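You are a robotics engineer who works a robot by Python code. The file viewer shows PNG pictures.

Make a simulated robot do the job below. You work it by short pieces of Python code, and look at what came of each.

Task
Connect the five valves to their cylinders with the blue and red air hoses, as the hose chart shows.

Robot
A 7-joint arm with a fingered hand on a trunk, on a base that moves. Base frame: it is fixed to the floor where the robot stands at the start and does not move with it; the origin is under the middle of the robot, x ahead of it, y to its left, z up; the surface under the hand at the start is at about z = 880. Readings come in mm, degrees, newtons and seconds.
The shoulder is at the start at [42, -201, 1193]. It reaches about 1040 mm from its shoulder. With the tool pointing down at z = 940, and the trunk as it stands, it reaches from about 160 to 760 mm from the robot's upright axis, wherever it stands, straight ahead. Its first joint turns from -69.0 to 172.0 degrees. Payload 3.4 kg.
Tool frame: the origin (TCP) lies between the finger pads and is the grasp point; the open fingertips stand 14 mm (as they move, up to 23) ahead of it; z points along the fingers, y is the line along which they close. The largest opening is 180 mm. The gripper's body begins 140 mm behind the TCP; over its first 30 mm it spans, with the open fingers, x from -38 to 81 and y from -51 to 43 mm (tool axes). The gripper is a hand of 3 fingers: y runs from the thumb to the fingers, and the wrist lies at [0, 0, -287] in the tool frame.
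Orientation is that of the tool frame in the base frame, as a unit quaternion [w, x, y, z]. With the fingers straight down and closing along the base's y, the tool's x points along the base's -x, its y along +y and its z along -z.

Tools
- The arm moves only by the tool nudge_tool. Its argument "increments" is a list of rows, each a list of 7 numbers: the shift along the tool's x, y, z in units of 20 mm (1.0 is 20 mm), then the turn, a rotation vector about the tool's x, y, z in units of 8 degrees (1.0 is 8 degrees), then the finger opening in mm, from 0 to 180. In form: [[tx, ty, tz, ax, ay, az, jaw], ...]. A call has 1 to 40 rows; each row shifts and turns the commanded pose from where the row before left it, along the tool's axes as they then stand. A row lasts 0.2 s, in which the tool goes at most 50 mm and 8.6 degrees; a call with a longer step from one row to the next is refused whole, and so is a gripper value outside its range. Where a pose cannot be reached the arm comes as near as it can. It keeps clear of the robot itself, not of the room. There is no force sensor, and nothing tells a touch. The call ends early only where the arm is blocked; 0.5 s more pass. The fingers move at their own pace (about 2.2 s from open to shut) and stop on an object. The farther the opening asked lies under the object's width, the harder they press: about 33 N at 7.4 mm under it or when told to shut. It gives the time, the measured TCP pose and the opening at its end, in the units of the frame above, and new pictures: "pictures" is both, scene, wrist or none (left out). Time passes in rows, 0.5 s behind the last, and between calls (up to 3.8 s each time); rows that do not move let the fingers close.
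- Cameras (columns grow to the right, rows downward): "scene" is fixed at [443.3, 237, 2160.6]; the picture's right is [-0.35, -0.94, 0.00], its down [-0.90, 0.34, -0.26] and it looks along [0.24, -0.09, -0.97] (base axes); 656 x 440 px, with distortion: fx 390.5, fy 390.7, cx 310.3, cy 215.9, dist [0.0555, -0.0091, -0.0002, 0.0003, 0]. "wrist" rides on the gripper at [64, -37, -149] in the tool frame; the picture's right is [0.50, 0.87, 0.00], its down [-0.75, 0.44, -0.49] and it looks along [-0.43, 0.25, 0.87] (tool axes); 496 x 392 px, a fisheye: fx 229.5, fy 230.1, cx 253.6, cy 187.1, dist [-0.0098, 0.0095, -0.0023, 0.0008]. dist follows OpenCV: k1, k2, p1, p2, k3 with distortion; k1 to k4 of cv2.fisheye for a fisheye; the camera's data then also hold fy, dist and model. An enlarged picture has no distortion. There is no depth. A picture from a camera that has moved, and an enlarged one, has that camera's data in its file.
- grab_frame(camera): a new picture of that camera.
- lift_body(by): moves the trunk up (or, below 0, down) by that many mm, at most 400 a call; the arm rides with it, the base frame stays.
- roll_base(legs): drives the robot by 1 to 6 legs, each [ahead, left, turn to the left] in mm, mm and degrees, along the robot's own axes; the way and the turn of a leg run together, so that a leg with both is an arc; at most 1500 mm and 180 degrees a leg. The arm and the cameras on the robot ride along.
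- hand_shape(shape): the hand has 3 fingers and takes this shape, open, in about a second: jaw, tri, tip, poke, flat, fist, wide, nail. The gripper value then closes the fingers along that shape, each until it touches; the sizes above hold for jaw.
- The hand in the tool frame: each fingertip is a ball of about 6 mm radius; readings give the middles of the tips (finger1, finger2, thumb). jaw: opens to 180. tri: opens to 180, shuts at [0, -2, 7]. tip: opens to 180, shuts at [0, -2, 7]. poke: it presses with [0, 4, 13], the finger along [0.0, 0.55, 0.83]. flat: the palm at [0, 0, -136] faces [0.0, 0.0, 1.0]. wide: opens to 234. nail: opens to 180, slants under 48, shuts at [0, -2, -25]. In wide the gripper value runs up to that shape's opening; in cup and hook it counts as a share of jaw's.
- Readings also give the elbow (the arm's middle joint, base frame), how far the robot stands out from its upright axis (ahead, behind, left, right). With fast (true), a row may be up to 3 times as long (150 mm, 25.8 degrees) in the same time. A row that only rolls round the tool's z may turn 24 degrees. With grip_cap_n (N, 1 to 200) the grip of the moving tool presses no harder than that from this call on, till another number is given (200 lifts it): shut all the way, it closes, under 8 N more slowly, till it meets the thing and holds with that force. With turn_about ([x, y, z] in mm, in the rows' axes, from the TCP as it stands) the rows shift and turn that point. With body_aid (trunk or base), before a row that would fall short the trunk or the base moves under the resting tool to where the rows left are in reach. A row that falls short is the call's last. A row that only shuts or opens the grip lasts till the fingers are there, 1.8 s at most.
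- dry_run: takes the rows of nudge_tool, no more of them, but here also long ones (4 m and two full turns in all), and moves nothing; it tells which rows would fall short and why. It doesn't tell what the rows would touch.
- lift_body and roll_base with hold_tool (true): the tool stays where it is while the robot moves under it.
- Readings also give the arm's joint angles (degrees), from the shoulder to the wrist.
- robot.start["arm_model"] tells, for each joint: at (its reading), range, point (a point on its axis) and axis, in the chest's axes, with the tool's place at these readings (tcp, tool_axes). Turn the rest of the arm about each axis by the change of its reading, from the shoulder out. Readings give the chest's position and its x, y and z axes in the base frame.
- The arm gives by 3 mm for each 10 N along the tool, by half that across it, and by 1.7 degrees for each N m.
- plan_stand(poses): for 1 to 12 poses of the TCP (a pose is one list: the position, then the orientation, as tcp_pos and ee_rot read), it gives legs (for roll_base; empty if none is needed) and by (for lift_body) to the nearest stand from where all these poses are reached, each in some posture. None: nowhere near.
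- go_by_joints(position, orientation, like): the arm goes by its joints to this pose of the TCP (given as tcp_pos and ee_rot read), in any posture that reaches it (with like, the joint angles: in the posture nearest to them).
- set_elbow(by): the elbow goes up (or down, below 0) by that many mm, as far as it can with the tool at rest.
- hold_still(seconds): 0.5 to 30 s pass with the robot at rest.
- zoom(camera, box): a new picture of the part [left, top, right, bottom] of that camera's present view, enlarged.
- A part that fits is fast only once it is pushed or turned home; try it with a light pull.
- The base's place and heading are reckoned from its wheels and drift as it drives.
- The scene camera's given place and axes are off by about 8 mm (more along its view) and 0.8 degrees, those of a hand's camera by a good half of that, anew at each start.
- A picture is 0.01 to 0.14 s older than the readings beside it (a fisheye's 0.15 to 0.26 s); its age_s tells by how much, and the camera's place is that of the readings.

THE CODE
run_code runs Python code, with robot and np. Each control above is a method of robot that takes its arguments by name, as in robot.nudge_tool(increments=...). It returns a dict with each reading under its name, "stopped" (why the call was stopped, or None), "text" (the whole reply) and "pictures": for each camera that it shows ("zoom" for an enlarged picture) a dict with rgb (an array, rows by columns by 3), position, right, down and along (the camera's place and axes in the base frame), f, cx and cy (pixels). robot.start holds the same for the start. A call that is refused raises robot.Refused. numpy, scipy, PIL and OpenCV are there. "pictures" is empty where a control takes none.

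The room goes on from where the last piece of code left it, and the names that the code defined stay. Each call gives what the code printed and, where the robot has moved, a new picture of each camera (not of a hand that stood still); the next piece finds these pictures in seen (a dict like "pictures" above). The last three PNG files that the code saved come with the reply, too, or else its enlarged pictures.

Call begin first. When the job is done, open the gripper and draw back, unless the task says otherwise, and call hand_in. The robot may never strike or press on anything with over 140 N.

Request:
begin()

```text
The code runs in /workdir/runs/start0.
clock: 0.0
tcp_pos: [435.2, 101.6, 1417.5]
ee_rot: [0.0, 0.0, 1.0, 0.0]
grip_width: 180.0
shape: jaw
fingertips: [[82.9, 48.1, 8.1], [-82.7, 46.8, 7.2], [0.1, -96.1, 6.5]]
joint angles: [157.1, -4.7, -102.2, 51.2, 151.6, -115.1, -26.4]
elbow: [218.6, -139.4, 1529.6]
trunk travel left (down, up): [-300.0, 242.0]
robot x, y, heading: [1.0, -0.4, 0.1]
stands out: [528.0, 256.0, 239.0, 266.0]
chest position: [24.3, -1.0, 1194.5]
chest axes: [[0.9972, 0.0001, -0.0746], [0.0, 1.0, 0.0013], [0.0746, -0.0013, 0.9972]]
at 0 s; pictures: scene, wrist
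```

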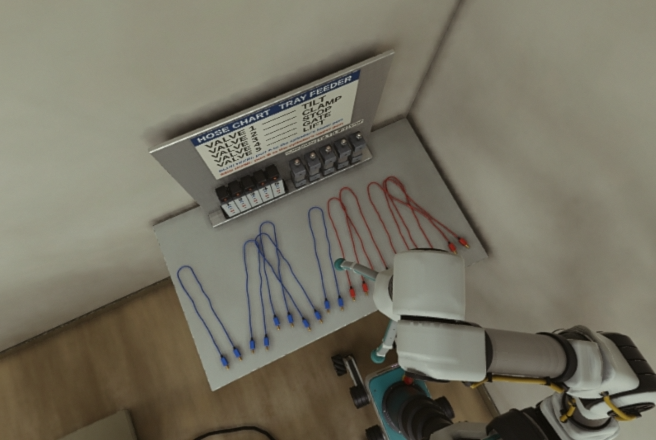

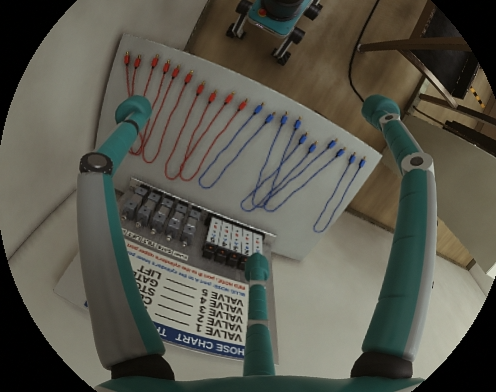

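```python
import numpy as np
from PIL import Image
print(robot.start.keys())
print(robot.start['arm_model'])
for k,p in robot.start['pictures'].items():
    print(k,{a:b for a,b in p.items() if a!='rgb'})
def save(p,name):
    Image.fromarray(p['rgb']).save(name)
r=robot.zoom(camera='scene',box=[170,50,400,204]); save(r['pictures']['zoom'],'a.png')
print({a:b for a,b in r['pictures']['zoom'].items() if a!='rgb'}, r['pictures']['zoom']['rgb'].shape)
r=robot.zoom(camera='scene',box=[200,150,310,230]); save(r['pictures']['zoom'],'b.png')
r=robot.zoom(camera='scene',box=[275,115,385,195]); save(r['pictures']['zoom'],'c.png')
```

```text
dict_keys(['stopped', 'text', 'clock', 'tcp_pos', 'ee_rot', 'grip_width', 'shape', 'fingertips', 'joint angles', 'elbow', 'trunk travel left (down, up)', 'robot x, y, heading', 'stands out', 'chest position', 'chest axes', 'pictures', 'arm_model'])
{'at': [157.13, -4.75, -102.19, 51.22, 151.65, -115.09, -26.36], 'range': [[-66.0, 170.0], [-23.0, 147.0], [-147.0, 147.0], [2.0, 144.0], [-164.0, 164.0], [-115.0, 115.0], [-172.0, 172.0]], 'point': [[16.9, -124.5, 0.6], [16.9, -199.4, 0.7], [61.3, -189.7, 106.8], [170.2, -135.8, 349.3], [218.5, -61.1, 427.0], [366.8, 105.5, 540.9], [371.0, 105.5, 486.1]], 'axis': [[-0.0001, -1.0, 0.0013], [0.9224, -0.0006, -0.3862], [0.3849, 0.0839, 0.9191], [-0.9083, 0.211, 0.3611], [0.3686, 0.8118, 0.4529], [0.8932, -0.4442, 0.0693], [0.0769, -0.0009, -0.997]], 'slides': [False, False, False, False, False, False, False], 'tcp': [388.9, 105.3, 254.6], 'tool_axes': [[-0.997, 0.0002, -0.0769], [0.0003, 1.0, -0.0009], [0.0769, -0.0009, -0.997]]}
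scene {'position': array([ 443.3,  237. , 2160.6]), 'right': array([-0.3526, -0.9358,  0.    ]), 'down': array([-0.9048,  0.3409, -0.2551]), 'along': array([ 0.2387, -0.0899, -0.9669]), 'f': 390.5, 'cx': 310.3, 'cy': 215.9, 'fy': 390.7, 'dist': array([ 0.0555, -0.0091, -0.0002,  0.0003,  0.    ]), 'model': 'radial', 'age_s': 0.088}
wrist {'position': array([ 370.7,   65.7, 1565.5]), 'right': array([-0.5  ,  0.866,  0.001]), 'down': array([0.7538, 0.4346, 0.4929]), 'along': array([ 0.4265,  0.2472, -0.87  ]), 'f': 229.5, 'cx': 253.6, 'cy': 187.1, 'fy': 230.1, 'dist': array([-0.0098,  0.0095, -0.0023,  0.0008]), 'model': 'fisheye', 'age_s': 0.181}
{'position': array([ 443.3,  237. , 2160.6]), 'right': array([-0.3526, -0.9358,  0.    ]), 'down': array([-0.9048,  0.3409, -0.2551]), 'along': array([ 0.2387, -0.0899, -0.9669]), 'f': 1119.7, 'cx': 399.5, 'cy': 474.1, 'age_s': 0.088} (444, 656, 3)
at 0 s; pictures: a.png, b.png, c.png
```

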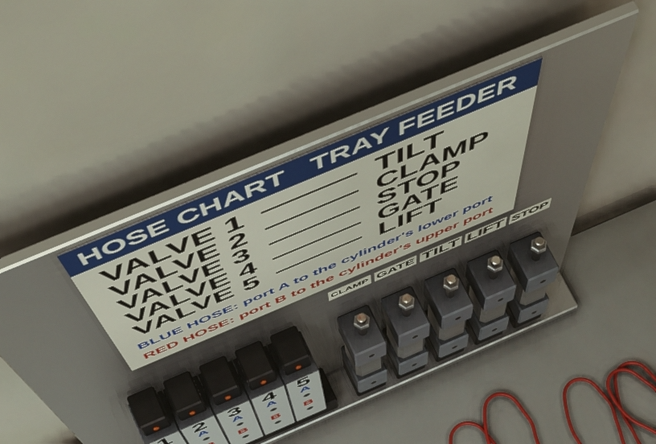

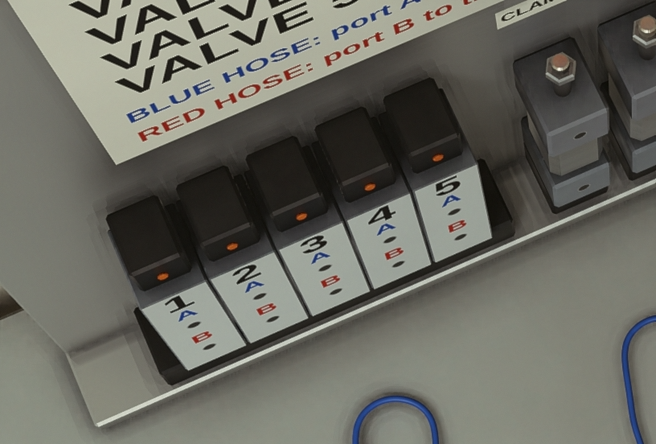

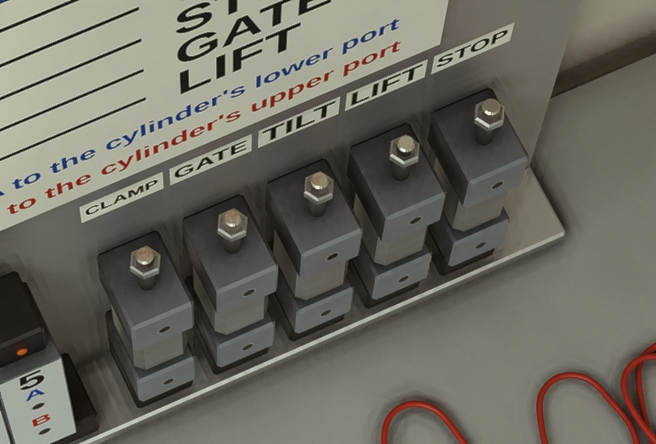

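```python
r=robot.zoom(camera='scene',box=[160,190,370,390]); save(r['pictures']['zoom'],'a.png')
r=robot.zoom(camera='scene',box=[210,300,320,380]); save(r['pictures']['zoom'],'b.png')
r=robot.zoom(camera='wrist',box=[100,30,260,200]); save(r['pictures']['zoom'],'c.png')
```

```text
at 0 s; pictures: a.png, b.png, c.png
```

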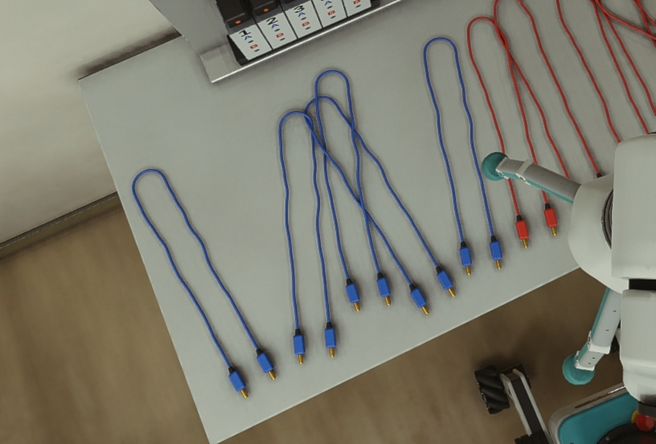

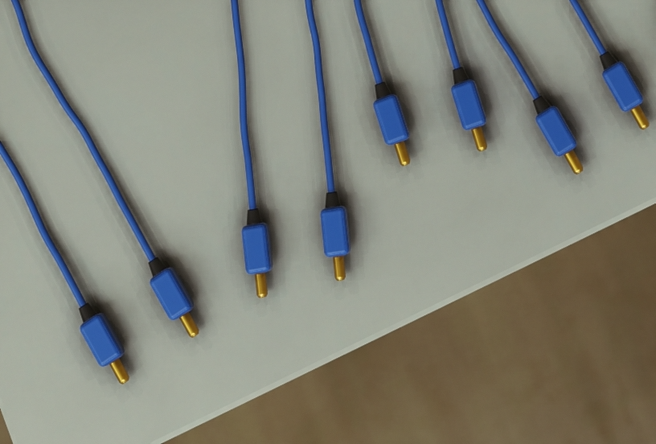

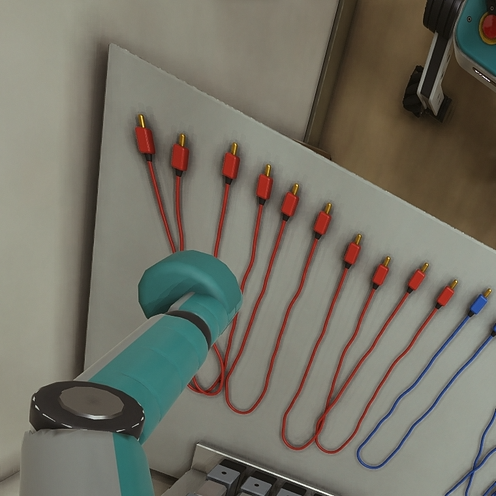

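```python
import time, cv2, pickle
from scipy.spatial.transform import Rotation as Rot
np.set_printoptions(precision=2,suppress=True,linewidth=160)
def camR(p): return np.array([p['right'],p['down'],p['along']]).T
def ray_c(p,uv):
    uv=np.array(uv,float).reshape(-1,1,2)
    K=np.array([[p['f'],0,p['cx']],[0,p.get('fy',p['f']),p['cy']],[0,0,1]])
    m=p.get('model')
    if m=='fisheye': n=cv2.fisheye.undistortPoints(uv,K,np.array(p['dist']))
    elif m=='radial': n=cv2.undistortPoints(uv,K,np.array(p['dist']))
    else: n=cv2.undistortPoints(uv,K,None)
    n=n.reshape(-1,2); d=np.c_[n,np.ones(len(n))]
    return d/np.linalg.norm(d,axis=1)[:,None]
def ray(p,uv): return ray_c(p,uv)@camR(p).T
def onz(p,uv,z):
    d=ray(p,uv); o=np.array(p['position']); return o+d*((z-o[2])/d[:,2])[:,None]
def tri(obs):
    A=np.zeros((3,3));b=np.zeros(3)
    for o,d in obs:
        M=np.eye(3)-np.outer(d,d);A+=M;b+=M@o
    x=np.linalg.solve(A,b)
    return x,[np.linalg.norm(np.cross(x-o,d)) for o,d in obs]
S=robot.start['pictures']['scene'];W=robot.start['pictures']['wrist']
print('table',onz(S,[(153,227),(213,390),(489,258),(408,118)],880))
print('plugs',onz(S,[(224,360),(237,353),(252,344),(340,301),(353,292),(452,247),(464,242)],888))
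print('plugs w',onz(W,[(362,161),(351,157),(341,152),(259,107),(243,103),(138,62),(127,59)],888))
for a,b in [((213,226),(277,238)),((372,158),(131,178)),((153,227),(315,261))]:
    print(tri([(S['position'],ray(S,a)[0]),(W['position'],ray(W,b)[0])]))
print(onz(S,[(150,152),(394,50)],1300))
print(robot.start['text'])
```

```text
table [[ 908.75  622.94  880.  ]
 [ 357.21  581.45  880.  ]
 [ 421.2  -377.19  880.  ]
 [ 976.61 -340.2   880.  ]]
plugs [[ 425.66  524.6   888.  ]
 [ 430.53  481.76  888.  ]
 [ 438.82  430.85  888.  ]
 [ 462.52  128.93  888.  ]
 [ 473.96   79.61  888.  ]
 [ 495.16 -278.64  888.  ]
 [ 496.56 -322.37  888.  ]]
plugs w [[ 426.15  531.04  888.  ]
 [ 437.75  484.77  888.  ]
 [ 443.64  441.75  888.  ]
 [ 461.31  137.09  888.  ]
 [ 474.12   90.38  888.  ]
 [ 500.58 -264.75  888.  ]
 [ 505.38 -307.16  888.  ]]
(array([824.4 , 427.83, 934.39]), [np.float64(0.5383013720085886), np.float64(0.5373236749235425)])
(array([ 861.53, -140.25,  932.29]), [np.float64(2.9738576500977003), np.float64(2.9748898647894615)])
(array([859.4 , 610.19, 960.6 ]), [np.float64(22.878727450273555), np.float64(22.87827247034573)])
[[ 934.67  455.75 1300.  ]
 [ 987.37 -194.39 1300.  ]]
clock: 0.0
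tcp_pos: [435.2, 101.6, 1417.5]
ee_rot: [0.0, 0.0, 1.0, 0.0]
grip_width: 180.0
shape: jaw
fingertips: [[82.9, 48.1, 8.1], [-82.7, 46.8, 7.2], [0.1, -96.1, 6.5]]
joint angles: [157.1, -4.7, -102.2, 51.2, 151.6, -115.1, -26.4]
elbow: [218.6, -139.4, 1529.6]
trunk travel left (down, up): [-300.0, 242.0]
robot x, y, heading: [1.0, -0.4, 0.1]
stands out: [528.0, 256.0, 239.0, 266.0]
chest position: [24.3, -1.0, 1194.5]
chest axes: [[0.9972, 0.0001, -0.0746], [0.0, 1.0, 0.0013], [0.0746, -0.0013, 0.9972]]
at 0 s; pictures: none, as the robot has not moved
```

```python
st={'r':robot.start,'jaw':180.0}
def q2R(q): return Rot.from_quat([q[1],q[2],q[3],q[0]]).as_matrix()
def R2q(R):
    q=Rot.from_matrix(R).as_quat(); return [float(q[3]),float(q[0]),float(q[1]),float(q[2])]
def pose(r=None):
    r=r or st['r']; return np.array(r['tcp_pos'],float),q2R(r['ee_rot'])
def upd(r):
    if 'tcp_pos' in r: st['r']=r
    if r.get('stopped'): print('STOPPED:',r['stopped'])
    return r
def mkrows(p0,R0,p1,R1,jaw,step=40,astep=8):
    rv=Rot.from_matrix(R0.T@R1).as_rotvec()
    n=int(max(1,np.ceil(np.linalg.norm(p1-p0)/step),np.ceil(np.degrees(np.linalg.norm(rv))/astep)))
    rows=[];R=R0.copy()
    for i in range(n):
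        d=R.T@(p1-p0)/n
        rows.append([*(d/20),*(np.degrees(rv/n)/8),jaw])
        R=R@Rot.from_rotvec(rv/n).as_matrix()
    return [[float(x) for x in r] for r in rows]
def grip(j,cap=None,pictures=None):
    st['jaw']=j
    kw={}
    if cap: kw['grip_cap_n']=cap
    if pictures: kw['pictures']=pictures
    return upd(robot.nudge_tool(increments=[[0,0,0,0,0,0,j]],**kw))
for j in [100,60,40,30,20,10,0]:
    r=grip(j); print(j,r['grip_width'],r['fingertips'],r['tcp_pos'],r['ee_rot'])
r=grip(18); print(r['text'])
r=robot.zoom(camera='wrist',box=[170,60,330,220]); save(r['pictures']['zoom'],'c.png')
```

```text
100 99.9 [[49.3, 27.5, 6.7], [-49.0, 28.7, 7.1], [0.5, -56.9, 7.8]] [433.0, 101.7, 1417.1] [-0.001, 0.0, 1.0, 0.0]
60 59.8 [[31.3, 17.5, 7.1], [-30.8, 17.2, 7.6], [0.1, -35.8, 6.2]] [433.2, 101.8, 1417.2] [-0.001, 0.0, 1.0, 0.0]
40 40.4 [[21.8, 13.5, 6.8], [-21.2, 13.1, 7.2], [0.0, -26.4, 6.3]] [433.3, 101.8, 1417.3] [-0.001, 0.0, 1.0, 0.001]
30 26.3 [[11.1, 6.8, 4.7], [-11.0, 6.1, 4.9], [-0.3, -16.0, 5.6]] [433.3, 101.8, 1417.2] [-0.001, 0.0, 1.0, 0.001]
20 19.6 [[14.0, 9.5, 8.6], [-14.0, 8.2, 8.0], [-0.3, -14.9, 6.9]] [433.3, 101.8, 1417.2] [-0.001, 0.0, 1.0, 0.0]
10 11.0 [[8.0, 4.9, 6.3], [-8.4, 5.5, 7.2], [-0.2, -10.6, 7.0]] [433.3, 101.8, 1417.2] [-0.001, 0.0, 1.0, 0.001]
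0 0.5 [[2.6, 4.3, 5.9], [-2.6, 5.0, 6.1], [-0.4, -0.4, 4.4]] [433.3, 101.8, 1417.3] [-0.001, 0.0, 1.0, 0.001]
clock: 10.9
tcp_pos: [433.3, 101.8, 1417.3]
ee_rot: [-0.001, 0.0, 1.0, 0.001]
grip_width: 17.4
shape: jaw
fingertips: [[13.3, 8.1, 7.2], [-12.9, 8.3, 6.2], [0.2, -15.0, 7.0]]
joint angles: [157.2, -4.8, -102.0, 51.1, 151.7, -115.2, -26.1]
elbow: [216.1, -136.9, 1527.3]
joints allow a turn about the tool's z of: [200.0, -140.0]
trunk travel left (down, up): [-300.0, 242.0]
robot x, y, heading: [1.0, -0.4, 0.1]
stands out: [496.0, 256.0, 239.0, 266.0]
chest position: [24.3, -1.0, 1194.5]
chest axes: [[0.9972, 0.0001, -0.0746], [0.0, 1.0, 0.0013], [0.0746, -0.0013, 0.9972]]
at 11 s; pictures: scene, wrist, c.png
```

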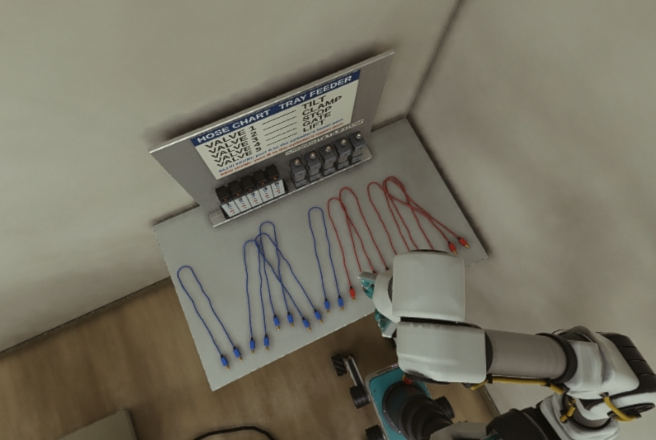

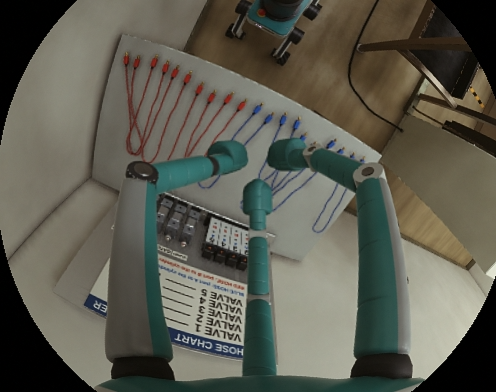

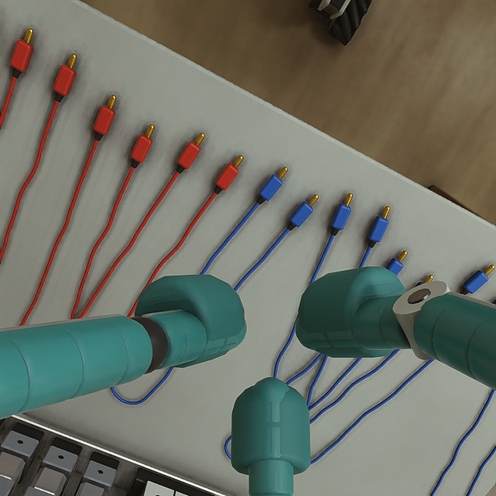

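```python
def dry(p1,R1,**k):
    p0,R0=pose()
    rows=mkrows(p0,R0,np.array(p1,float),R1,st['jaw'],**k)
    return robot.dry_run(increments=rows)['text']
def move(p1,R1=None,step=40,astep=8,pictures=None,jaw=None,settle=0,**kw):
    p0,R0=pose()
    if R1 is None: R1=R0
    if jaw is not None: st['jaw']=jaw
    rows=mkrows(p0,R0,np.array(p1,float),R1,st['jaw'],step,astep)
    rows+= [[0,0,0,0,0,0,st['jaw']]]*settle
    if pictures: kw['pictures']=pictures
    for i in range(0,len(rows),40):
        r=upd(robot.nudge_tool(increments=rows[i:i+40],**kw))
        if r.get('stopped'): break
    return r
Rdown=q2R([0,0,1,0])
def Rz(a): return Rot.from_euler('z',a,degrees=True).as_matrix()
def Ry(a): return Rot.from_euler('y',a,degrees=True).as_matrix()
def Rx(a): return Rot.from_euler('x',a,degrees=True).as_matrix()
R1=Ry(-90)@Rdown
print(R1)
print(dry([750,150,1550],R1))
print(dry([650,100,1450],Ry(-60)@Rdown))
```

```text
[[-0.  0.  1.]
 [ 0.  1.  0.]
 [-1.  0. -0.]]
every row is in reach
fingertips at the last pose, as now bent (base frame): [[757.0, 159.0, 1538.0], [757.0, 159.0, 1564.0], [757.0, 136.0, 1551.0]]
every row is in reach
fingertips at the last pose, as now bent (base frame): [[650.0, 109.0, 1436.0], [663.0, 109.0, 1459.0], [656.0, 86.0, 1448.0]]
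at 11 s; pictures: scene, wrist
```

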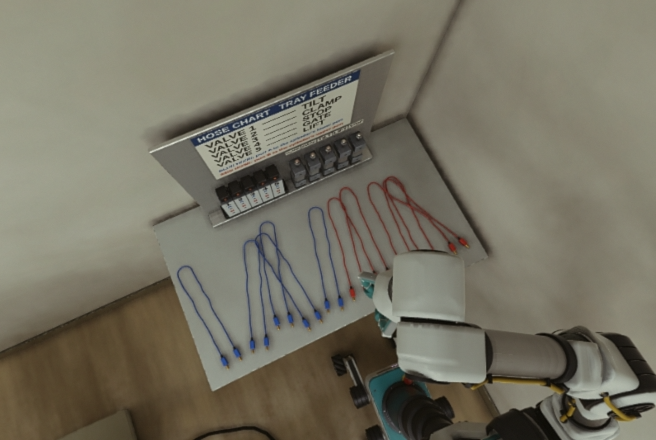

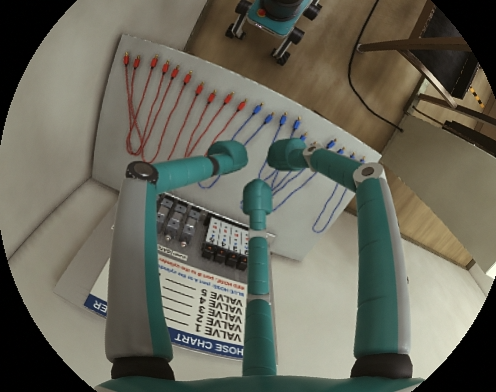

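```python
def proj(p,X):
    X=np.array(X,float).reshape(-1,3)
    c=(X-np.array(p['position']))@camR(p)
    K=np.array([[p['f'],0,p['cx']],[0,p.get('fy',p['f']),p['cy']],[0,0,1]])
    m=p.get('model');z=np.zeros(3)
    if m=='fisheye': u=cv2.fisheye.projectPoints(c.reshape(-1,1,3),z,z,K,np.array(p['dist']))[0]
    elif m=='radial': u=cv2.projectPoints(c,z,z,K,np.array(p['dist']))[0]
    else: u=cv2.projectPoints(c,z,z,K,None)[0]
    return u.reshape(-1,2)
def szoom(X,hw=55):
    u=proj(S,X)[0]; hh=hw*440/656
    l=min(max(0,u[0]-hw),656-2*hw);t=min(max(0,u[1]-hh),440-2*hh)
    return robot.zoom(camera='scene',box=[float(l),float(t),float(l+2*hw),float(t+2*hh)])['pictures']['zoom']
r=move([750,150,1550],R1); print(r['text'])
ims=[];imw=[]
for sh in ['jaw','tip','nail']:
    upd(robot.hand_shape(shape=sh)); r=grip(18); r=upd(robot.hold_still(seconds=1)); print(sh,r['grip_width'],r['fingertips'])
    ims.append(szoom([690,150,1550],100)['rgb'])
    imw.append(robot.zoom(camera='wrist',box=[120,80,400,360])['pictures']['zoom']['rgb'])
Image.fromarray(np.hstack(ims)).save('a.png');Image.fromarray(np.hstack(imw)).save('b.png')
```

```text
clock: 14.0
tcp_pos: [749.2, 151.5, 1552.9]
ee_rot: [0.706, 0.001, 0.709, 0.0]
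grip_width: 17.3
shape: jaw
fingertips: [[13.3, 8.1, 7.2], [-12.9, 8.3, 6.2], [0.2, -15.0, 7.0]]
joint angles: [149.1, -1.6, -117.1, 77.7, 56.7, -61.8, 6.7]
elbow: [273.6, -160.6, 1499.9]
joints allow a turn about the tool's z of: [220.0, -190.0]
trunk travel left (down, up): [-300.0, 242.0]
robot x, y, heading: [1.2, -0.4, 0.1]
stands out: [766.0, 256.0, 239.0, 270.0]
chest position: [24.7, -0.8, 1194.4]
chest axes: [[0.9972, 0.0001, -0.0748], [0.0, 1.0, 0.0012], [0.0748, -0.0012, 0.9972]]
jaw 19.4 [[13.2, 7.1, 6.9], [-12.5, 6.1, 7.2], [-0.5, -14.7, 6.7]]
tip 17.2 [[12.8, 7.2, 8.1], [-13.5, 6.5, 8.2], [0.0, -14.8, 6.7]]
nail 17.9 [[12.3, 7.7, -24.5], [-12.6, 7.9, -24.7], [-0.1, -15.0, -25.0]]
at 28 s; pictures: scene, wrist, a.png, b.png
```

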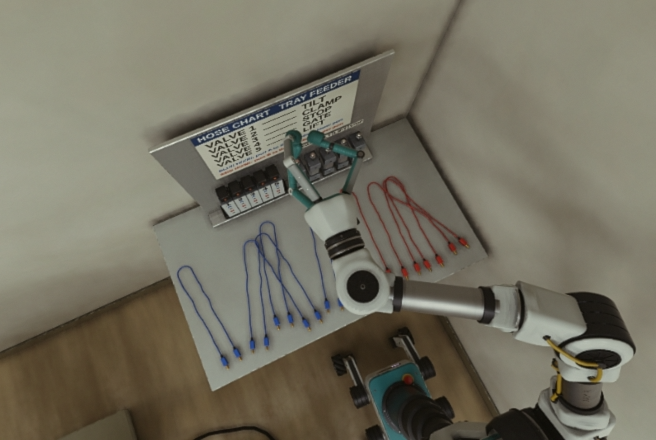

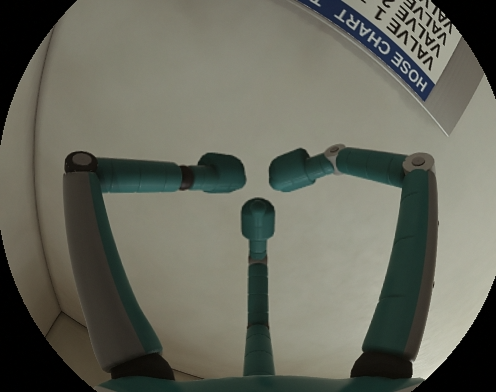

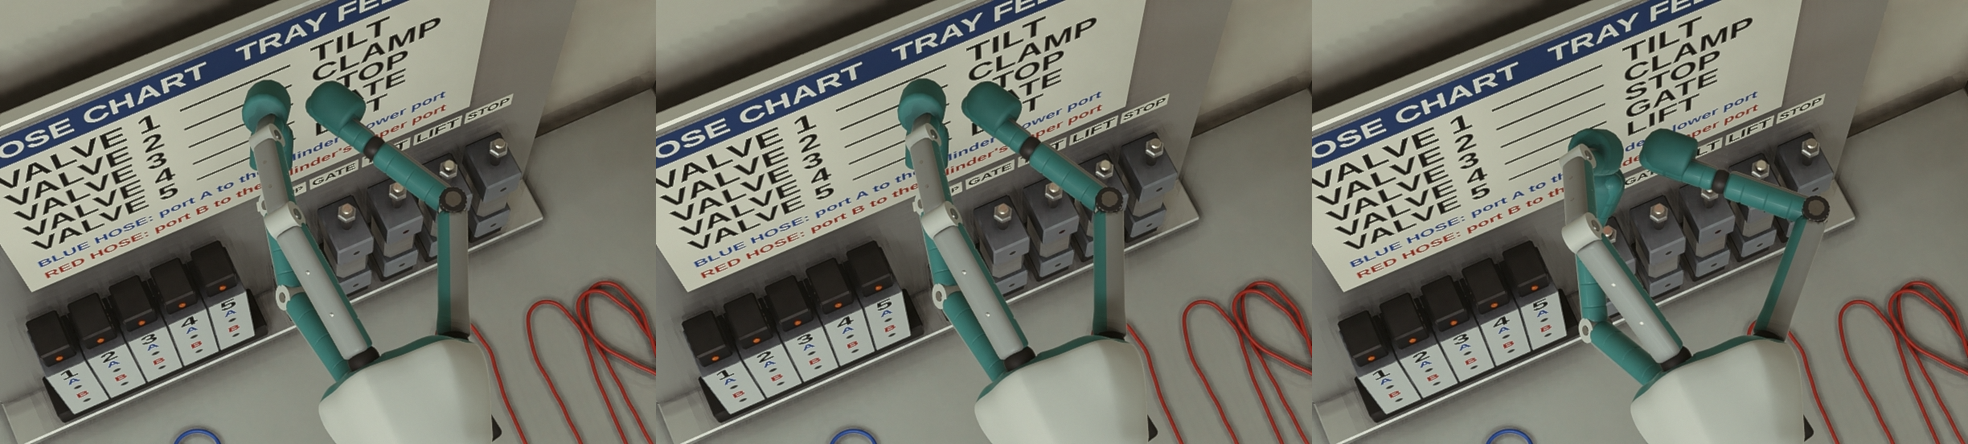

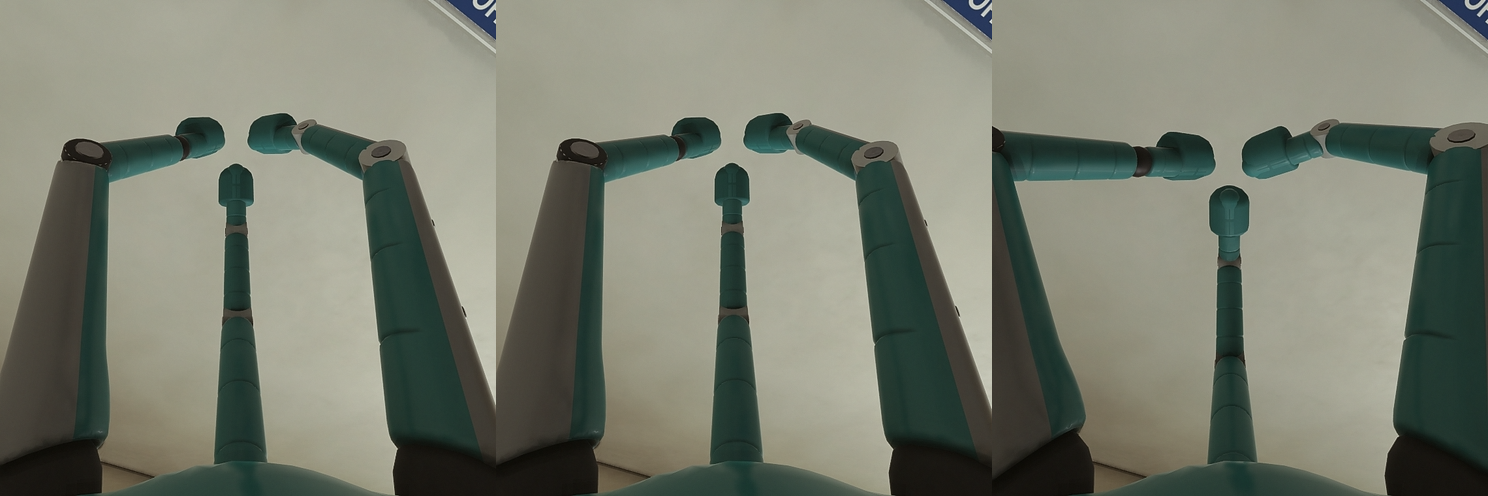

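```python
upd(robot.hand_shape(shape='jaw')); st['jaw']=180
R45=Ry(-45)@Rdown
print(dry([680,200,1150],R45))
r=move([680,200,1150],R45,pictures='both'); print(r['text'])
```

```text
every row is in reach
fingertips at the last pose, as now bent (base frame): [[629.0, 248.0, 1085.0], [746.0, 248.0, 1203.0], [688.0, 107.0, 1144.0]]
clock: 31.8
tcp_pos: [683.8, 202.3, 1149.3]
ee_rot: [0.385, 0.001, 0.923, 0.001]
grip_width: 179.1
shape: jaw
fingertips: [[83.0, 47.8, 7.3], [-83.5, 47.7, 6.7], [0.5, -95.6, 7.7]]
joint angles: [132.1, -5.1, -112.6, 91.3, 81.4, -68.4, 9.5]
elbow: [348.2, -136.8, 1417.3]
joints allow a turn about the tool's z of: [210.0, -180.0]
trunk travel left (down, up): [-300.0, 242.0]
robot x, y, heading: [1.0, -0.4, 0.1]
stands out: [758.0, 256.0, 260.0, 266.0]
chest position: [25.9, -0.7, 1192.7]
chest axes: [[0.9972, 0.0001, -0.0754], [0.0, 1.0, 0.0009], [0.0754, -0.0009, 0.9972]]
at 32 s; pictures: scene, wrist
```

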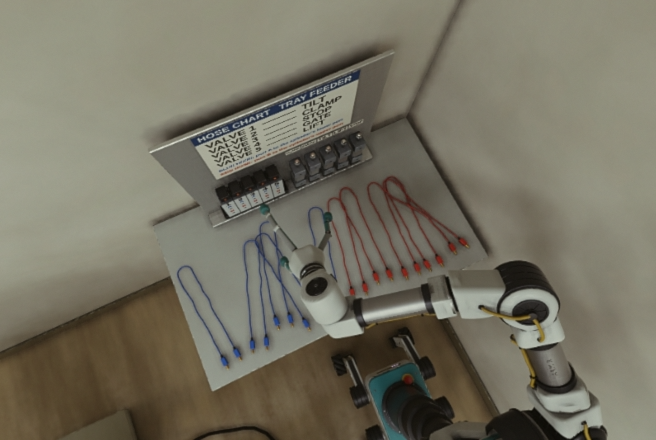

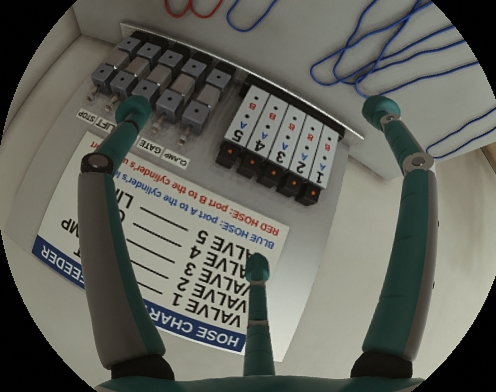

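```python
r=upd(robot.hold_still(seconds=1)); print(r['tcp_pos'],r['ee_rot'])
r=upd(robot.hold_still(seconds=1)); print(r['tcp_pos'],r['ee_rot'])
r=robot.zoom(camera='wrist',box=[210,70,350,210]); z=r['pictures']['zoom']; print(r.keys()); print({a:b for a,b in z.items() if a!='rgb'})
Image.fromarray(z['rgb'][::-1,::-1]).save('a.png')
z=robot.zoom(camera='wrist',box=[80,10,240,170])['pictures']['zoom']; print({a:b for a,b in z.items() if a!='rgb'})
Image.fromarray(z['rgb'][::-1,::-1]).save('b.png')
r=robot.grab_frame(camera='wrist');z=r['pictures']['wrist'];print({a:b for a,b in z.items() if a!='rgb'}); print(r['text'])
```

```text
[683.5, 201.9, 1149.2] [0.385, 0.001, 0.923, 0.001]
[683.5, 201.9, 1149.2] [0.385, 0.001, 0.923, 0.001]
dict_keys(['stopped', 'text', '3.06 times; it has an f, cx and cy of its own', 'pictures'])
{'position': array([ 533.4,  165.8, 1207.8]), 'right': array([-0.35,  0.87, -0.35]), 'down': array([0.18, 0.43, 0.88]), 'along': array([ 0.92,  0.25, -0.31]), 'f': 701.4, 'cx': 148.3, 'cy': 421.0, 'age_s': 0.191}
{'position': array([ 533.4,  165.8, 1207.8]), 'right': array([-0.35,  0.87, -0.35]), 'down': array([0.18, 0.43, 0.88]), 'along': array([ 0.92,  0.25, -0.31]), 'f': 393.8, 'cx': 517.7, 'cy': 525.1, 'age_s': 0.191}
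{'position': array([ 533.4,  165.8, 1207.8]), 'right': array([-0.35,  0.87, -0.35]), 'down': array([0.18, 0.43, 0.88]), 'along': array([ 0.92,  0.25, -0.31]), 'f': 229.5, 'cx': 253.6, 'cy': 187.1, 'fy': 230.1, 'dist': array([-0.01,  0.01, -0.  ,  0.  ]), 'model': 'fisheye', 'age_s': 0.191}
taken
at 34 s; pictures: scene, wrist, a.png, b.png
```

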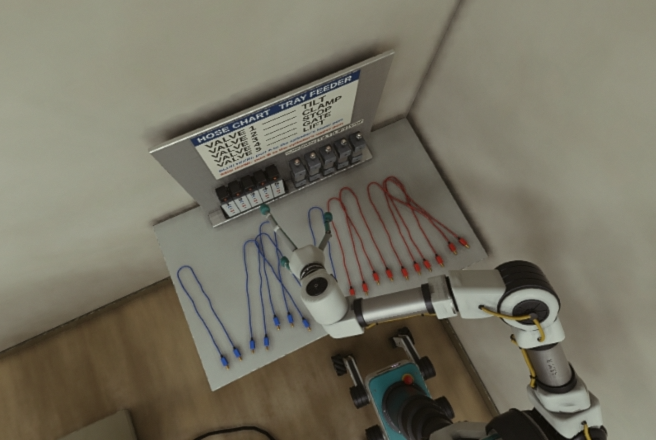

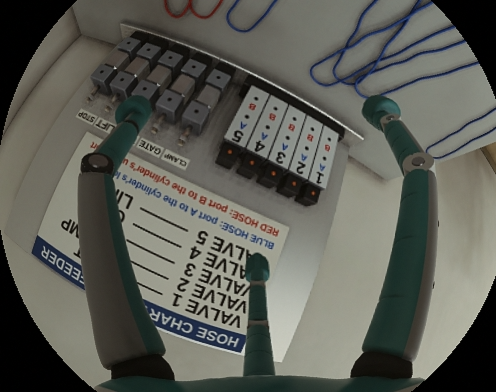

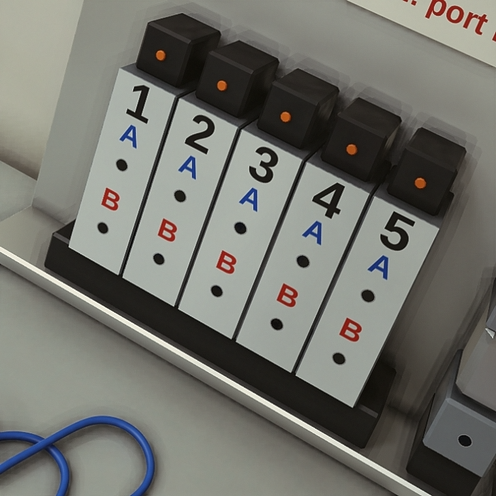

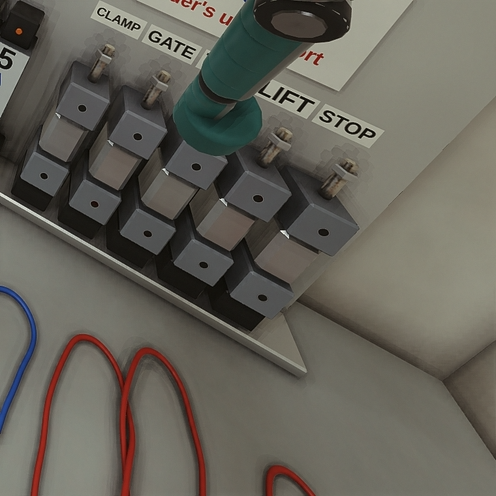

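```python
zv=robot.zoom(camera='wrist',box=[210,70,350,210])['pictures']['zoom']
zc=robot.zoom(camera='wrist',box=[80,10,240,170])['pictures']['zoom']
sv=robot.zoom(camera='scene',box=[200,150,310,230])['pictures']['zoom']
sc=robot.zoom(camera='scene',box=[275,115,385,195])['pictures']['zoom']
wv=495-np.array([(122,165),(180,196),(240,228),(303,261),(368,296),(103,228),(159,259),(217,291),(277,324),(339,359)])
wc=495-np.array([(83,107),(137,136),(196,167),(258,198),(324,232),(44,176),(94,204),(147,234),(203,264),(262,297)])
svp=[(193,326),(259,296),(325,268),(389,240),(454,211),(208,346),(272,319),(335,291),(398,264),(460,237)]
scp=[(164,329),(249,293),(333,257),(416,220),(498,184),(167,382),(247,347),(326,312),(404,278),(482,244)]
cyl=['CLAMP','GATE','TILT','LIFT','STOP']
names=[f'{i}A' for i in range(1,6)]+[f'{i}B' for i in range(1,6)]+[c+'_U' for c in cyl]+[c+'_L' for c in cyl]
H0=[]
for (a,pa,b,pb) in [(zv,wv,sv,svp),(zc,wc,sc,scp)]:
    for u,v in zip(pa,pb):
        x,e=tri([(a['position'],ray(a,u)[0]),(b['position'],ray(b,v)[0])]); H0.append(x); print(names[len(H0)-1],x,round(e[0],1))
H0=np.array(H0)
p,R=pose()
print(R.T@(zv['position']-p)); np.set_printoptions(precision=4); print(R.T@camR(zv)); print(q2R([0,0,1,0]).T@camR(W), q2R([0,0,1,0]).T@(W['position']-np.array(robot.start['tcp_pos'])));np.set_printoptions(precision=2)
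```

```text
1A [838.5  349.78 998.61] 1.2
2A [841.37 310.72 998.95] 0.2
3A [843.24 271.69 999.81] 0.6
4A [ 845.99  233.18 1000.18] 1.0
5A [849.44 194.23 999.61] 1.9
1B [838.53 349.62 955.69] 1.1
2B [840.1  310.35 957.04] 0.6
3B [842.68 271.55 957.66] 0.2
4B [844.74 232.81 958.61] 0.9
5B [847.69 194.34 958.18] 1.6
CLAMP_U [ 856.09  116.64 1031.48] 2.9
GATE_U [ 860.89   66.1  1029.38] 4.2
TILT_U [ 865.74   14.5  1027.79] 4.6
LIFT_U [ 871.1   -37.1  1027.15] 5.1
STOP_U [ 876.02  -89.08 1026.13] 5.2
CLAMP_L [853.72 117.41 950.99] 2.6
GATE_L [858.91  66.74 949.06] 4.0
TILT_L [864.84  15.14 946.15] 4.8
LIFT_L [869.71 -36.03 945.57] 5.6
STOP_L [875.06 -88.38 943.49] 6.1
[  63.87  -36.11 -147.93]
[[ 0.5011 -0.7525 -0.4272]
 [ 0.8653  0.4359  0.2474]
 [ 0.0001 -0.4937  0.8696]]
[[ 0.5    -0.7538 -0.4265]
 [ 0.866   0.4346  0.2472]
 [-0.001  -0.4929  0.87  ]] [  64.5  -35.9 -148. ]
at 34 s; pictures: 049_zoom.png, 050_zoom.png, 051_zoom.png
```

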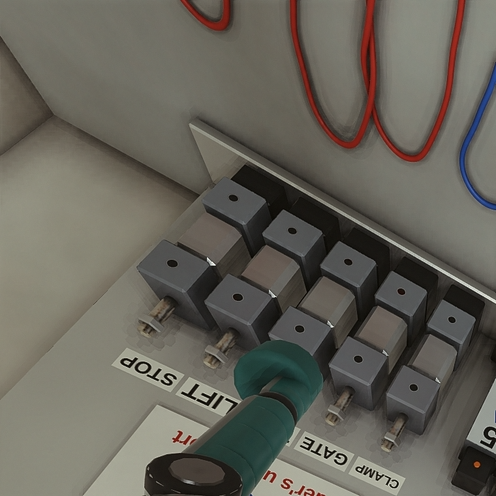

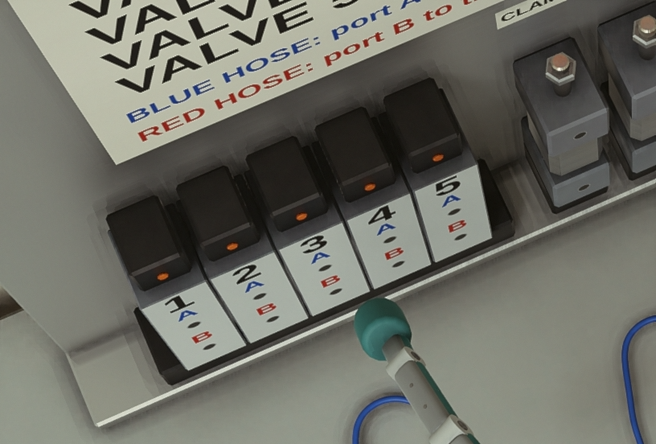

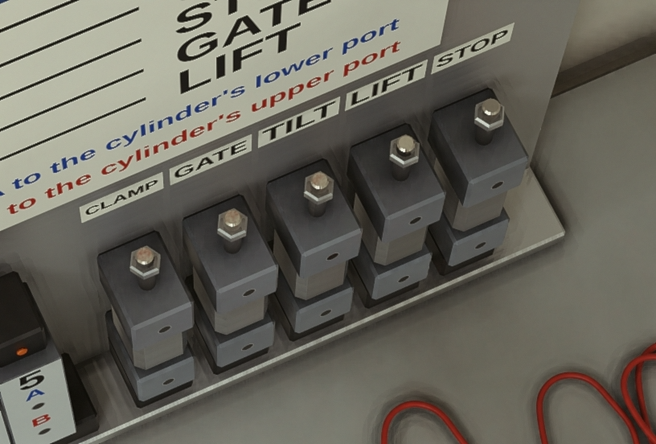

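```python
def wframe():
    return robot.grab_frame(camera='wrist')['pictures']['wrist']
def wzoom(X,hw=42,w=None):
    w=w or wframe()
    u=proj(w,X).mean(0)
    l=min(max(0,u[0]-hw),496-2*hw);t=min(max(0,u[1]-hw),392-2*hw)
    return robot.zoom(camera='wrist',box=[float(l),float(t),float(l+2*hw),float(t+2*hw)])['pictures']['zoom']
def settle(s=0.6): return upd(robot.hold_still(seconds=s))
r=move([730,250,1030],R45); r=settle(); print(r['tcp_pos'],r['ee_rot'],r['joint angles'])
w=wframe()
z1=wzoom(H0[:10],85,w); z2=wzoom(H0[[2,7]],42,w); z3=wzoom(H0[[10,15]],60,w)
Image.fromarray(np.hstack([z['rgb'][::-1,::-1] for z in (z1,z2,z3)])).save('a.png')
```

```text
[728.4, 249.3, 1029.8] [0.383, -0.001, 0.924, -0.002] [117.7, -14.4, -118.7, 77.8, 72.4, -64.6, 11.3]
at 36 s; pictures: scene, wrist, a.png
```

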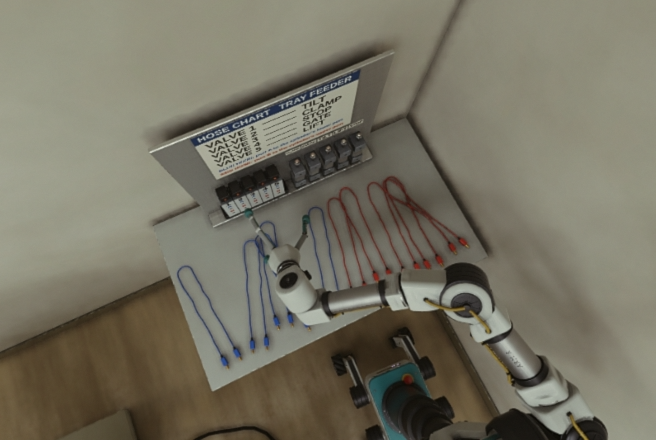

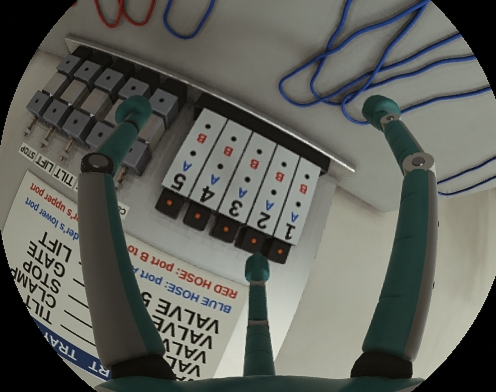

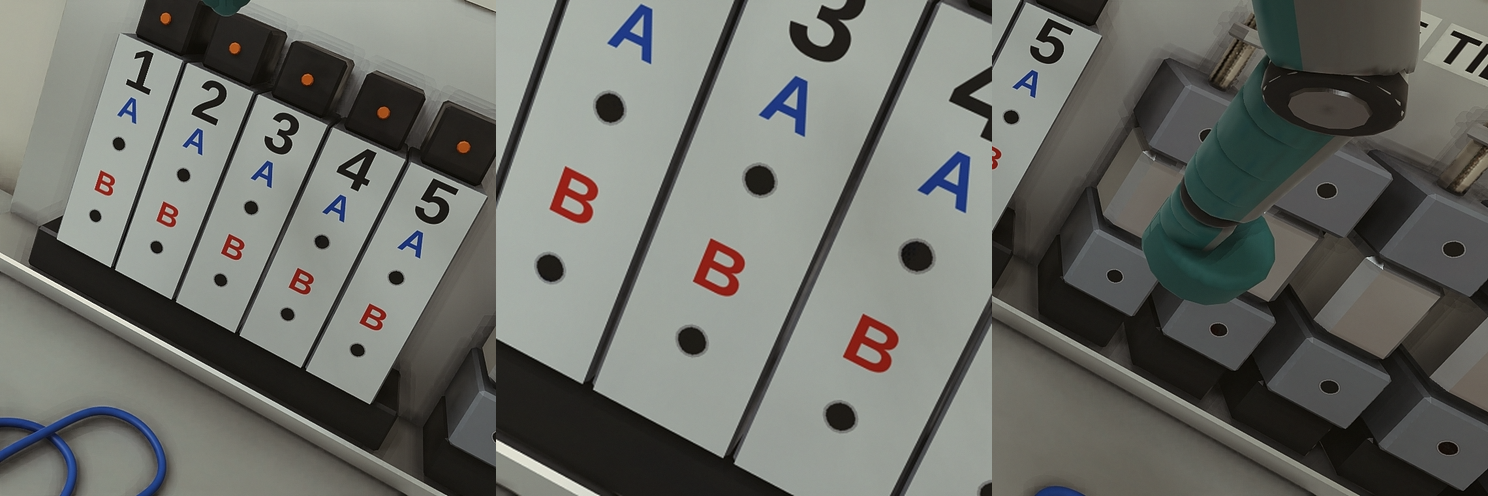

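```python
from scipy import ndimage as ndi
NRM=np.array([np.cos(np.radians(4)),np.sin(np.radians(4)),0])
def disc(X,r,n=None):
    n=NRM if n is None else n
    e1=np.cross([0,0,1],n);e1/=np.linalg.norm(e1);e2=np.cross(n,e1)
    a=np.linspace(0,2*np.pi,24,endpoint=False)
    return X+r*(np.outer(np.cos(a),e1)+np.outer(np.sin(a),e2))
def blobs(z,area):
    g=z['rgb'].astype(float).mean(2); g=ndi.gaussian_filter(g,0.7)
    k=int(np.sqrt(area)*2.2)|1
    bg=cv2.morphologyEx(g.astype(np.float32),cv2.MORPH_CLOSE,cv2.getStructuringElement(cv2.MORPH_ELLIPSE,(k,k)))
    m=(g<0.5*(bg+22))&(bg>50)
    lab,n=ndi.label(m);out=[]
    for i,s in enumerate(ndi.find_objects(lab)):
        mm=lab[s]==i+1;A=mm.sum()
        if A<0.35*area or A>2.5*area: continue
        if s[0].start==0 or s[1].start==0 or s[0].stop==g.shape[0] or s[1].stop==g.shape[1]: continue
        yy,xx=np.nonzero(mm);C=np.cov(xx,yy)+np.eye(2)/12
        fill=A/(4*np.pi*np.sqrt(np.linalg.det(C)))
        col=z['rgb'][s][mm].mean(0)
        if fill<0.965 or col.max()-col.min()>22: continue
        ev=np.linalg.eigvalsh(C)
        if ev[1]/ev[0]>9: continue
        out.append((xx.mean()+s[1].start,yy.mean()+s[0].start,A))
    return np.array(out).reshape(-1,3)
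def findholes(z,H,idx,tol=9,pf=None):
    pf=pf or proj
    P=pf(z,H[idx]);ar=np.array([cv2.contourArea(pf(z,disc(H[i],3.25)).astype(np.float32)) for i in idx])
    h,w_=z['rgb'].shape[:2]
    vis=(P[:,0]>-20)&(P[:,0]<w_+20)&(P[:,1]>-20)&(P[:,1]<h+20)
    if not vis.any(): return {}
    B=blobs(z,np.median(ar[vis]))
    if len(B)==0: return {}
    sc=z['f']/np.linalg.norm(H[idx].mean(0)-z['position'])
    best=None
    for j in np.nonzero(vis)[0]:
        for b in B:
            t=b[:2]-P[j]
            if np.linalg.norm(t)>tol*sc: continue
            d=np.linalg.norm((P+t)[:,None]-B[None,:,:2],axis=2)
            ok=(d.min(1)<4*sc)&vis&(np.abs(np.log(B[d.argmin(1),2]/ar))<0.5)
            s=ok.sum()-0.01*np.linalg.norm(t)/sc
            if best is None or s>best[0]: best=(s,{idx[k]:B[d[k].argmin(),:2] for k in np.nonzero(ok)[0]})
    return best[1] if best else {}
CAL=[]
def calshot(H=None):
    H=H0 if H is None else H
    r=settle(); w=wframe(); obs={}
    for idx in ([0,1,2,5,6,7],[2,3,4,7,8,9],[10,11,12,15,16,17],[12,13,14,17,18,19]):
        u=proj(w,H[idx])
        if not((u[:,0]>10)&(u[:,0]<486)&(u[:,1]>5)&(u[:,1]<387)).sum()>=4: continue
        hw=max(42,0.5*np.ptp(u,axis=0).max()+14)
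        z=wzoom(H[idx],min(hw,120),w)
        for k,uv in findholes(z,H,idx,tol=14).items(): obs.setdefault(k,[]).append(ray_c(z,uv)[0])
    obs={k:np.mean(v,0) for k,v in obs.items()}
    CAL.append(dict(pos=np.array(w['position']),R=camR(w),obs=obs,tcp=r['tcp_pos'],q=r['ee_rot'],j=r['joint angles'],base=r['robot x, y, heading']))
    print(r['tcp_pos'],sorted(obs))
calshot()
poses=[([730,120,1030],R45),([740,-20,1030],R45),([700,-20,1100],Rz(-20)@R45),([720,150,1060],R45@Rz(45)),([720,150,1060],R45@Rz(90))]
for p,R in poses:
    t=dry(p,R)
    if t.startswith('every'): move(p,R); calshot()
    else: print(t)
Image.fromarray(wframe()['rgb']).save('a.png')
```

```text
[728.2, 249.3, 1029.9] [0, 1, 2, 3, 4, 5, 6, 7, 8, 9, 11, 12, 15, 16, 17]
[731.4, 119.2, 1028.3] [0, 1, 2, 3, 4, 5, 6, 7, 8, 9, 10, 11, 12, 15, 16, 17]
[739.0, -20.9, 1030.6] [2, 3, 4, 7, 8, 9, 10, 11, 12, 13, 14, 15, 16, 17, 18, 19]
[698.5, -19.2, 1100.4] [0, 1, 4, 5, 6, 9, 10, 11, 12, 13, 14, 15, 16, 17, 18, 19]
[720.5, 148.6, 1058.9] [1, 2, 3, 4, 7, 8, 9, 10, 11, 12, 13, 14, 15, 16, 17, 18, 19]
[720.6, 150.3, 1058.2] [0, 1, 2, 3, 4, 5, 6, 7, 8, 9, 10, 11, 12, 13, 14, 15, 16, 17, 18, 19]
at 48 s; pictures: scene, wrist, a.png
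```

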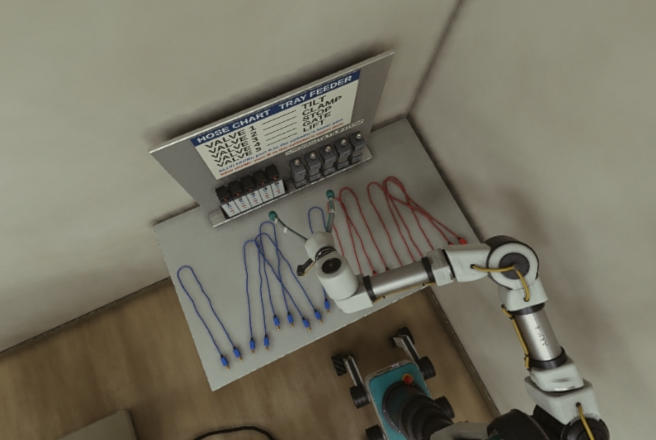

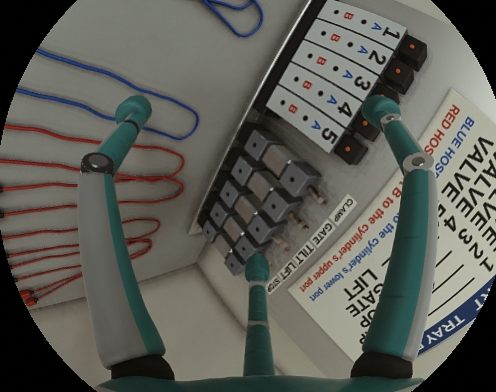

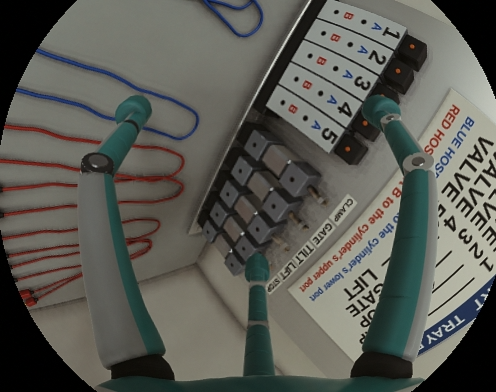

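```python
R25=Ry(-25)@Rdown;R65=Ry(-65)@Rdown
poses=[([720,200,1040],R45@Rz(90)),([720,20,1040],R45@Rz(110)),([710,120,1040],R65@Rz(170)),([700,200,1040],R65@Rz(120)),([700,100,1020],Rz(20)@R25@Rz(60)),([710,200,1000],Rz(15)@R25@Rz(10)),([720,60,1000],R25@Rz(-40)),([720,160,1040],R65@Rz(-70)),([720,200,1040],Rz(25)@R65@Rz(0)),([730,30,1030],Rz(-15)@R65@Rz(30))]
for p,R in poses:
    t=dry(p,R)
    if t.startswith('every'): move(p,R); calshot()
    else: print(t)
from scipy.optimize import least_squares
def fit(CAL,sp=0.5,sr=0.1,sray=0.0004):
    n=len(CAL)
    def un(x): return x[:3],Rot.from_rotvec(np.radians(x[3:6])).as_matrix(),x[6:66].reshape(20,3),x[66:].reshape(n,6)
    def res(x):
        t,Rc,H,D=un(x);out=[]
        for c,d in zip(CAL,D):
            R=c['R']@Rc@Rot.from_rotvec(np.radians(d[3:])).as_matrix();o=c['pos']+c['R']@t+d[:3]
            ks=sorted(c['obs']);v=(H[ks]-o)@R;v/=np.linalg.norm(v,axis=1)[:,None]
            ob=np.array([c['obs'][k] for k in ks]);ob/=np.linalg.norm(ob,axis=1)[:,None]
            out.append(((v-ob)/sray).ravel())
        out.append((D[:,:3]/sp).ravel());out.append((D[:,3:]/sr).ravel())
        return np.concatenate(out)
    x0=np.r_[np.zeros(6),H0.ravel(),np.zeros(6*n)]
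    s=least_squares(res,x0,loss='soft_l1',f_scale=2)
    rr=res(s.x)[:-6*n]
    print('ray rms mrad',np.sqrt(np.mean(rr**2))*sray*1e3,'median',np.median(np.abs(rr))*sray*1e3,'max',np.abs(rr).max()*sray*1e3)
    return un(s.x)
tc,Rc,H,D=fit(CAL)
print(tc,Rot.from_matrix(Rc).as_rotvec(degrees=True));print(H);print(D)
```

```text
[720.0, 201.1, 1042.7] [0, 1, 2, 3, 4, 5, 6, 7, 8, 9, 10, 11, 12, 13, 14, 15, 16, 17, 18, 19]
[721.2, 17.9, 1038.6] [11, 12, 13, 14, 15, 16, 17, 18, 19]
[707.5, 121.3, 1041.3] [1, 2, 3, 4, 5, 6, 7, 8, 9, 10, 11, 12, 13, 14, 15, 16, 17, 18, 19]
[701.8, 200.7, 1038.6] [0, 1, 2, 3, 4, 5, 6, 7, 8, 9, 10, 11, 12, 13, 14, 15, 16, 17, 18, 19]
[698.8, 99.1, 1019.5] [1, 2, 3, 4, 6, 7, 8, 9, 10, 12, 13, 14, 15, 16, 17, 18, 19]
[707.7, 201.1, 1000.1] [0, 1, 2, 3, 4, 5, 6, 7, 8, 9, 15]
[719.4, 59.1, 999.8] [1, 2, 3, 4, 7, 8, 9, 10, 11, 13, 14, 15, 16, 17, 19]
[722.1, 160.0, 1037.7] [0, 1, 2, 3, 4, 5, 6, 7, 8, 9, 10, 11, 12, 15, 16, 17]
[720.0, 199.1, 1041.6] [0, 1, 2, 3, 4, 5, 6, 7, 8, 9, 12, 17]
[729.8, 29.3, 1030.2] [10, 11, 12, 13, 14, 16, 17, 18, 19]
ray rms mrad 0.08613549805036533 median 0.04390488248739999 max 0.6352994357322062
[-1.79  2.01  0.44] [ 0.4  -0.38  0.19]
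[[ 853.76  353.79  989.48]
 [ 856.39  313.89  989.44]
 [ 858.92  273.96  989.47]
 [ 861.55  234.09  989.45]
 [ 864.17  194.2   989.43]
 [ 853.7   353.82  944.46]
 [ 856.33  313.92  944.45]
 [ 858.97  274.01  944.42]
 [ 861.63  234.11  944.45]
 [ 864.26  194.21  944.42]
 [ 869.43  114.33 1022.35]
 [ 872.97   62.46 1022.31]
 [ 876.43   10.52 1022.24]
 [ 879.99  -41.43 1022.24]
 [ 883.4   -93.41 1022.18]
 [ 869.55  114.31  937.29]
 [ 872.92   62.46  937.29]
 [ 876.46   10.54  937.23]
 [ 879.91  -41.4   937.17]
 [ 883.36  -93.35  937.14]]
[[ 0.06  0.11 -0.53  0.04  0.1   0.  ]
 [-0.25 -0.54  0.44 -0.03 -0.02 -0.04]
 [ 0.57  0.38 -0.01 -0.02 -0.1  -0.06]
 [-0.23 -0.74 -0.15  0.05 -0.01  0.05]
 [ 0.15 -0.17 -0.55  0.07 -0.03 -0.04]
 [ 0.87 -0.15  0.09 -0.05  0.06 -0.  ]
 [-0.34 -1.62 -0.11  0.03 -0.07  0.02]
 [-0.33  0.31  0.16  0.03 -0.05  0.02]
 [ 0.36 -0.23 -0.13  0.03  0.04 -0.  ]
 [-0.04  1.34  0.13  0.01  0.01  0.03]
 [ 0.06  0.65 -0.02 -0.02  0.01 -0.03]
 [-0.42 -0.03  0.25 -0.04  0.06 -0.02]
 [ 0.74 -0.57  0.31 -0.06 -0.04  0.02]
 [-0.58  0.67 -0.24 -0.    0.05  0.07]
 [-0.73  0.11 -0.05  0.04 -0.05  0.04]
 [ 0.28  0.21  0.35 -0.07  0.04 -0.06]]
at 75 s; pictures: scene, wrist, 180_zoom.png, 181_zoom.png, 182_zoom.png
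```

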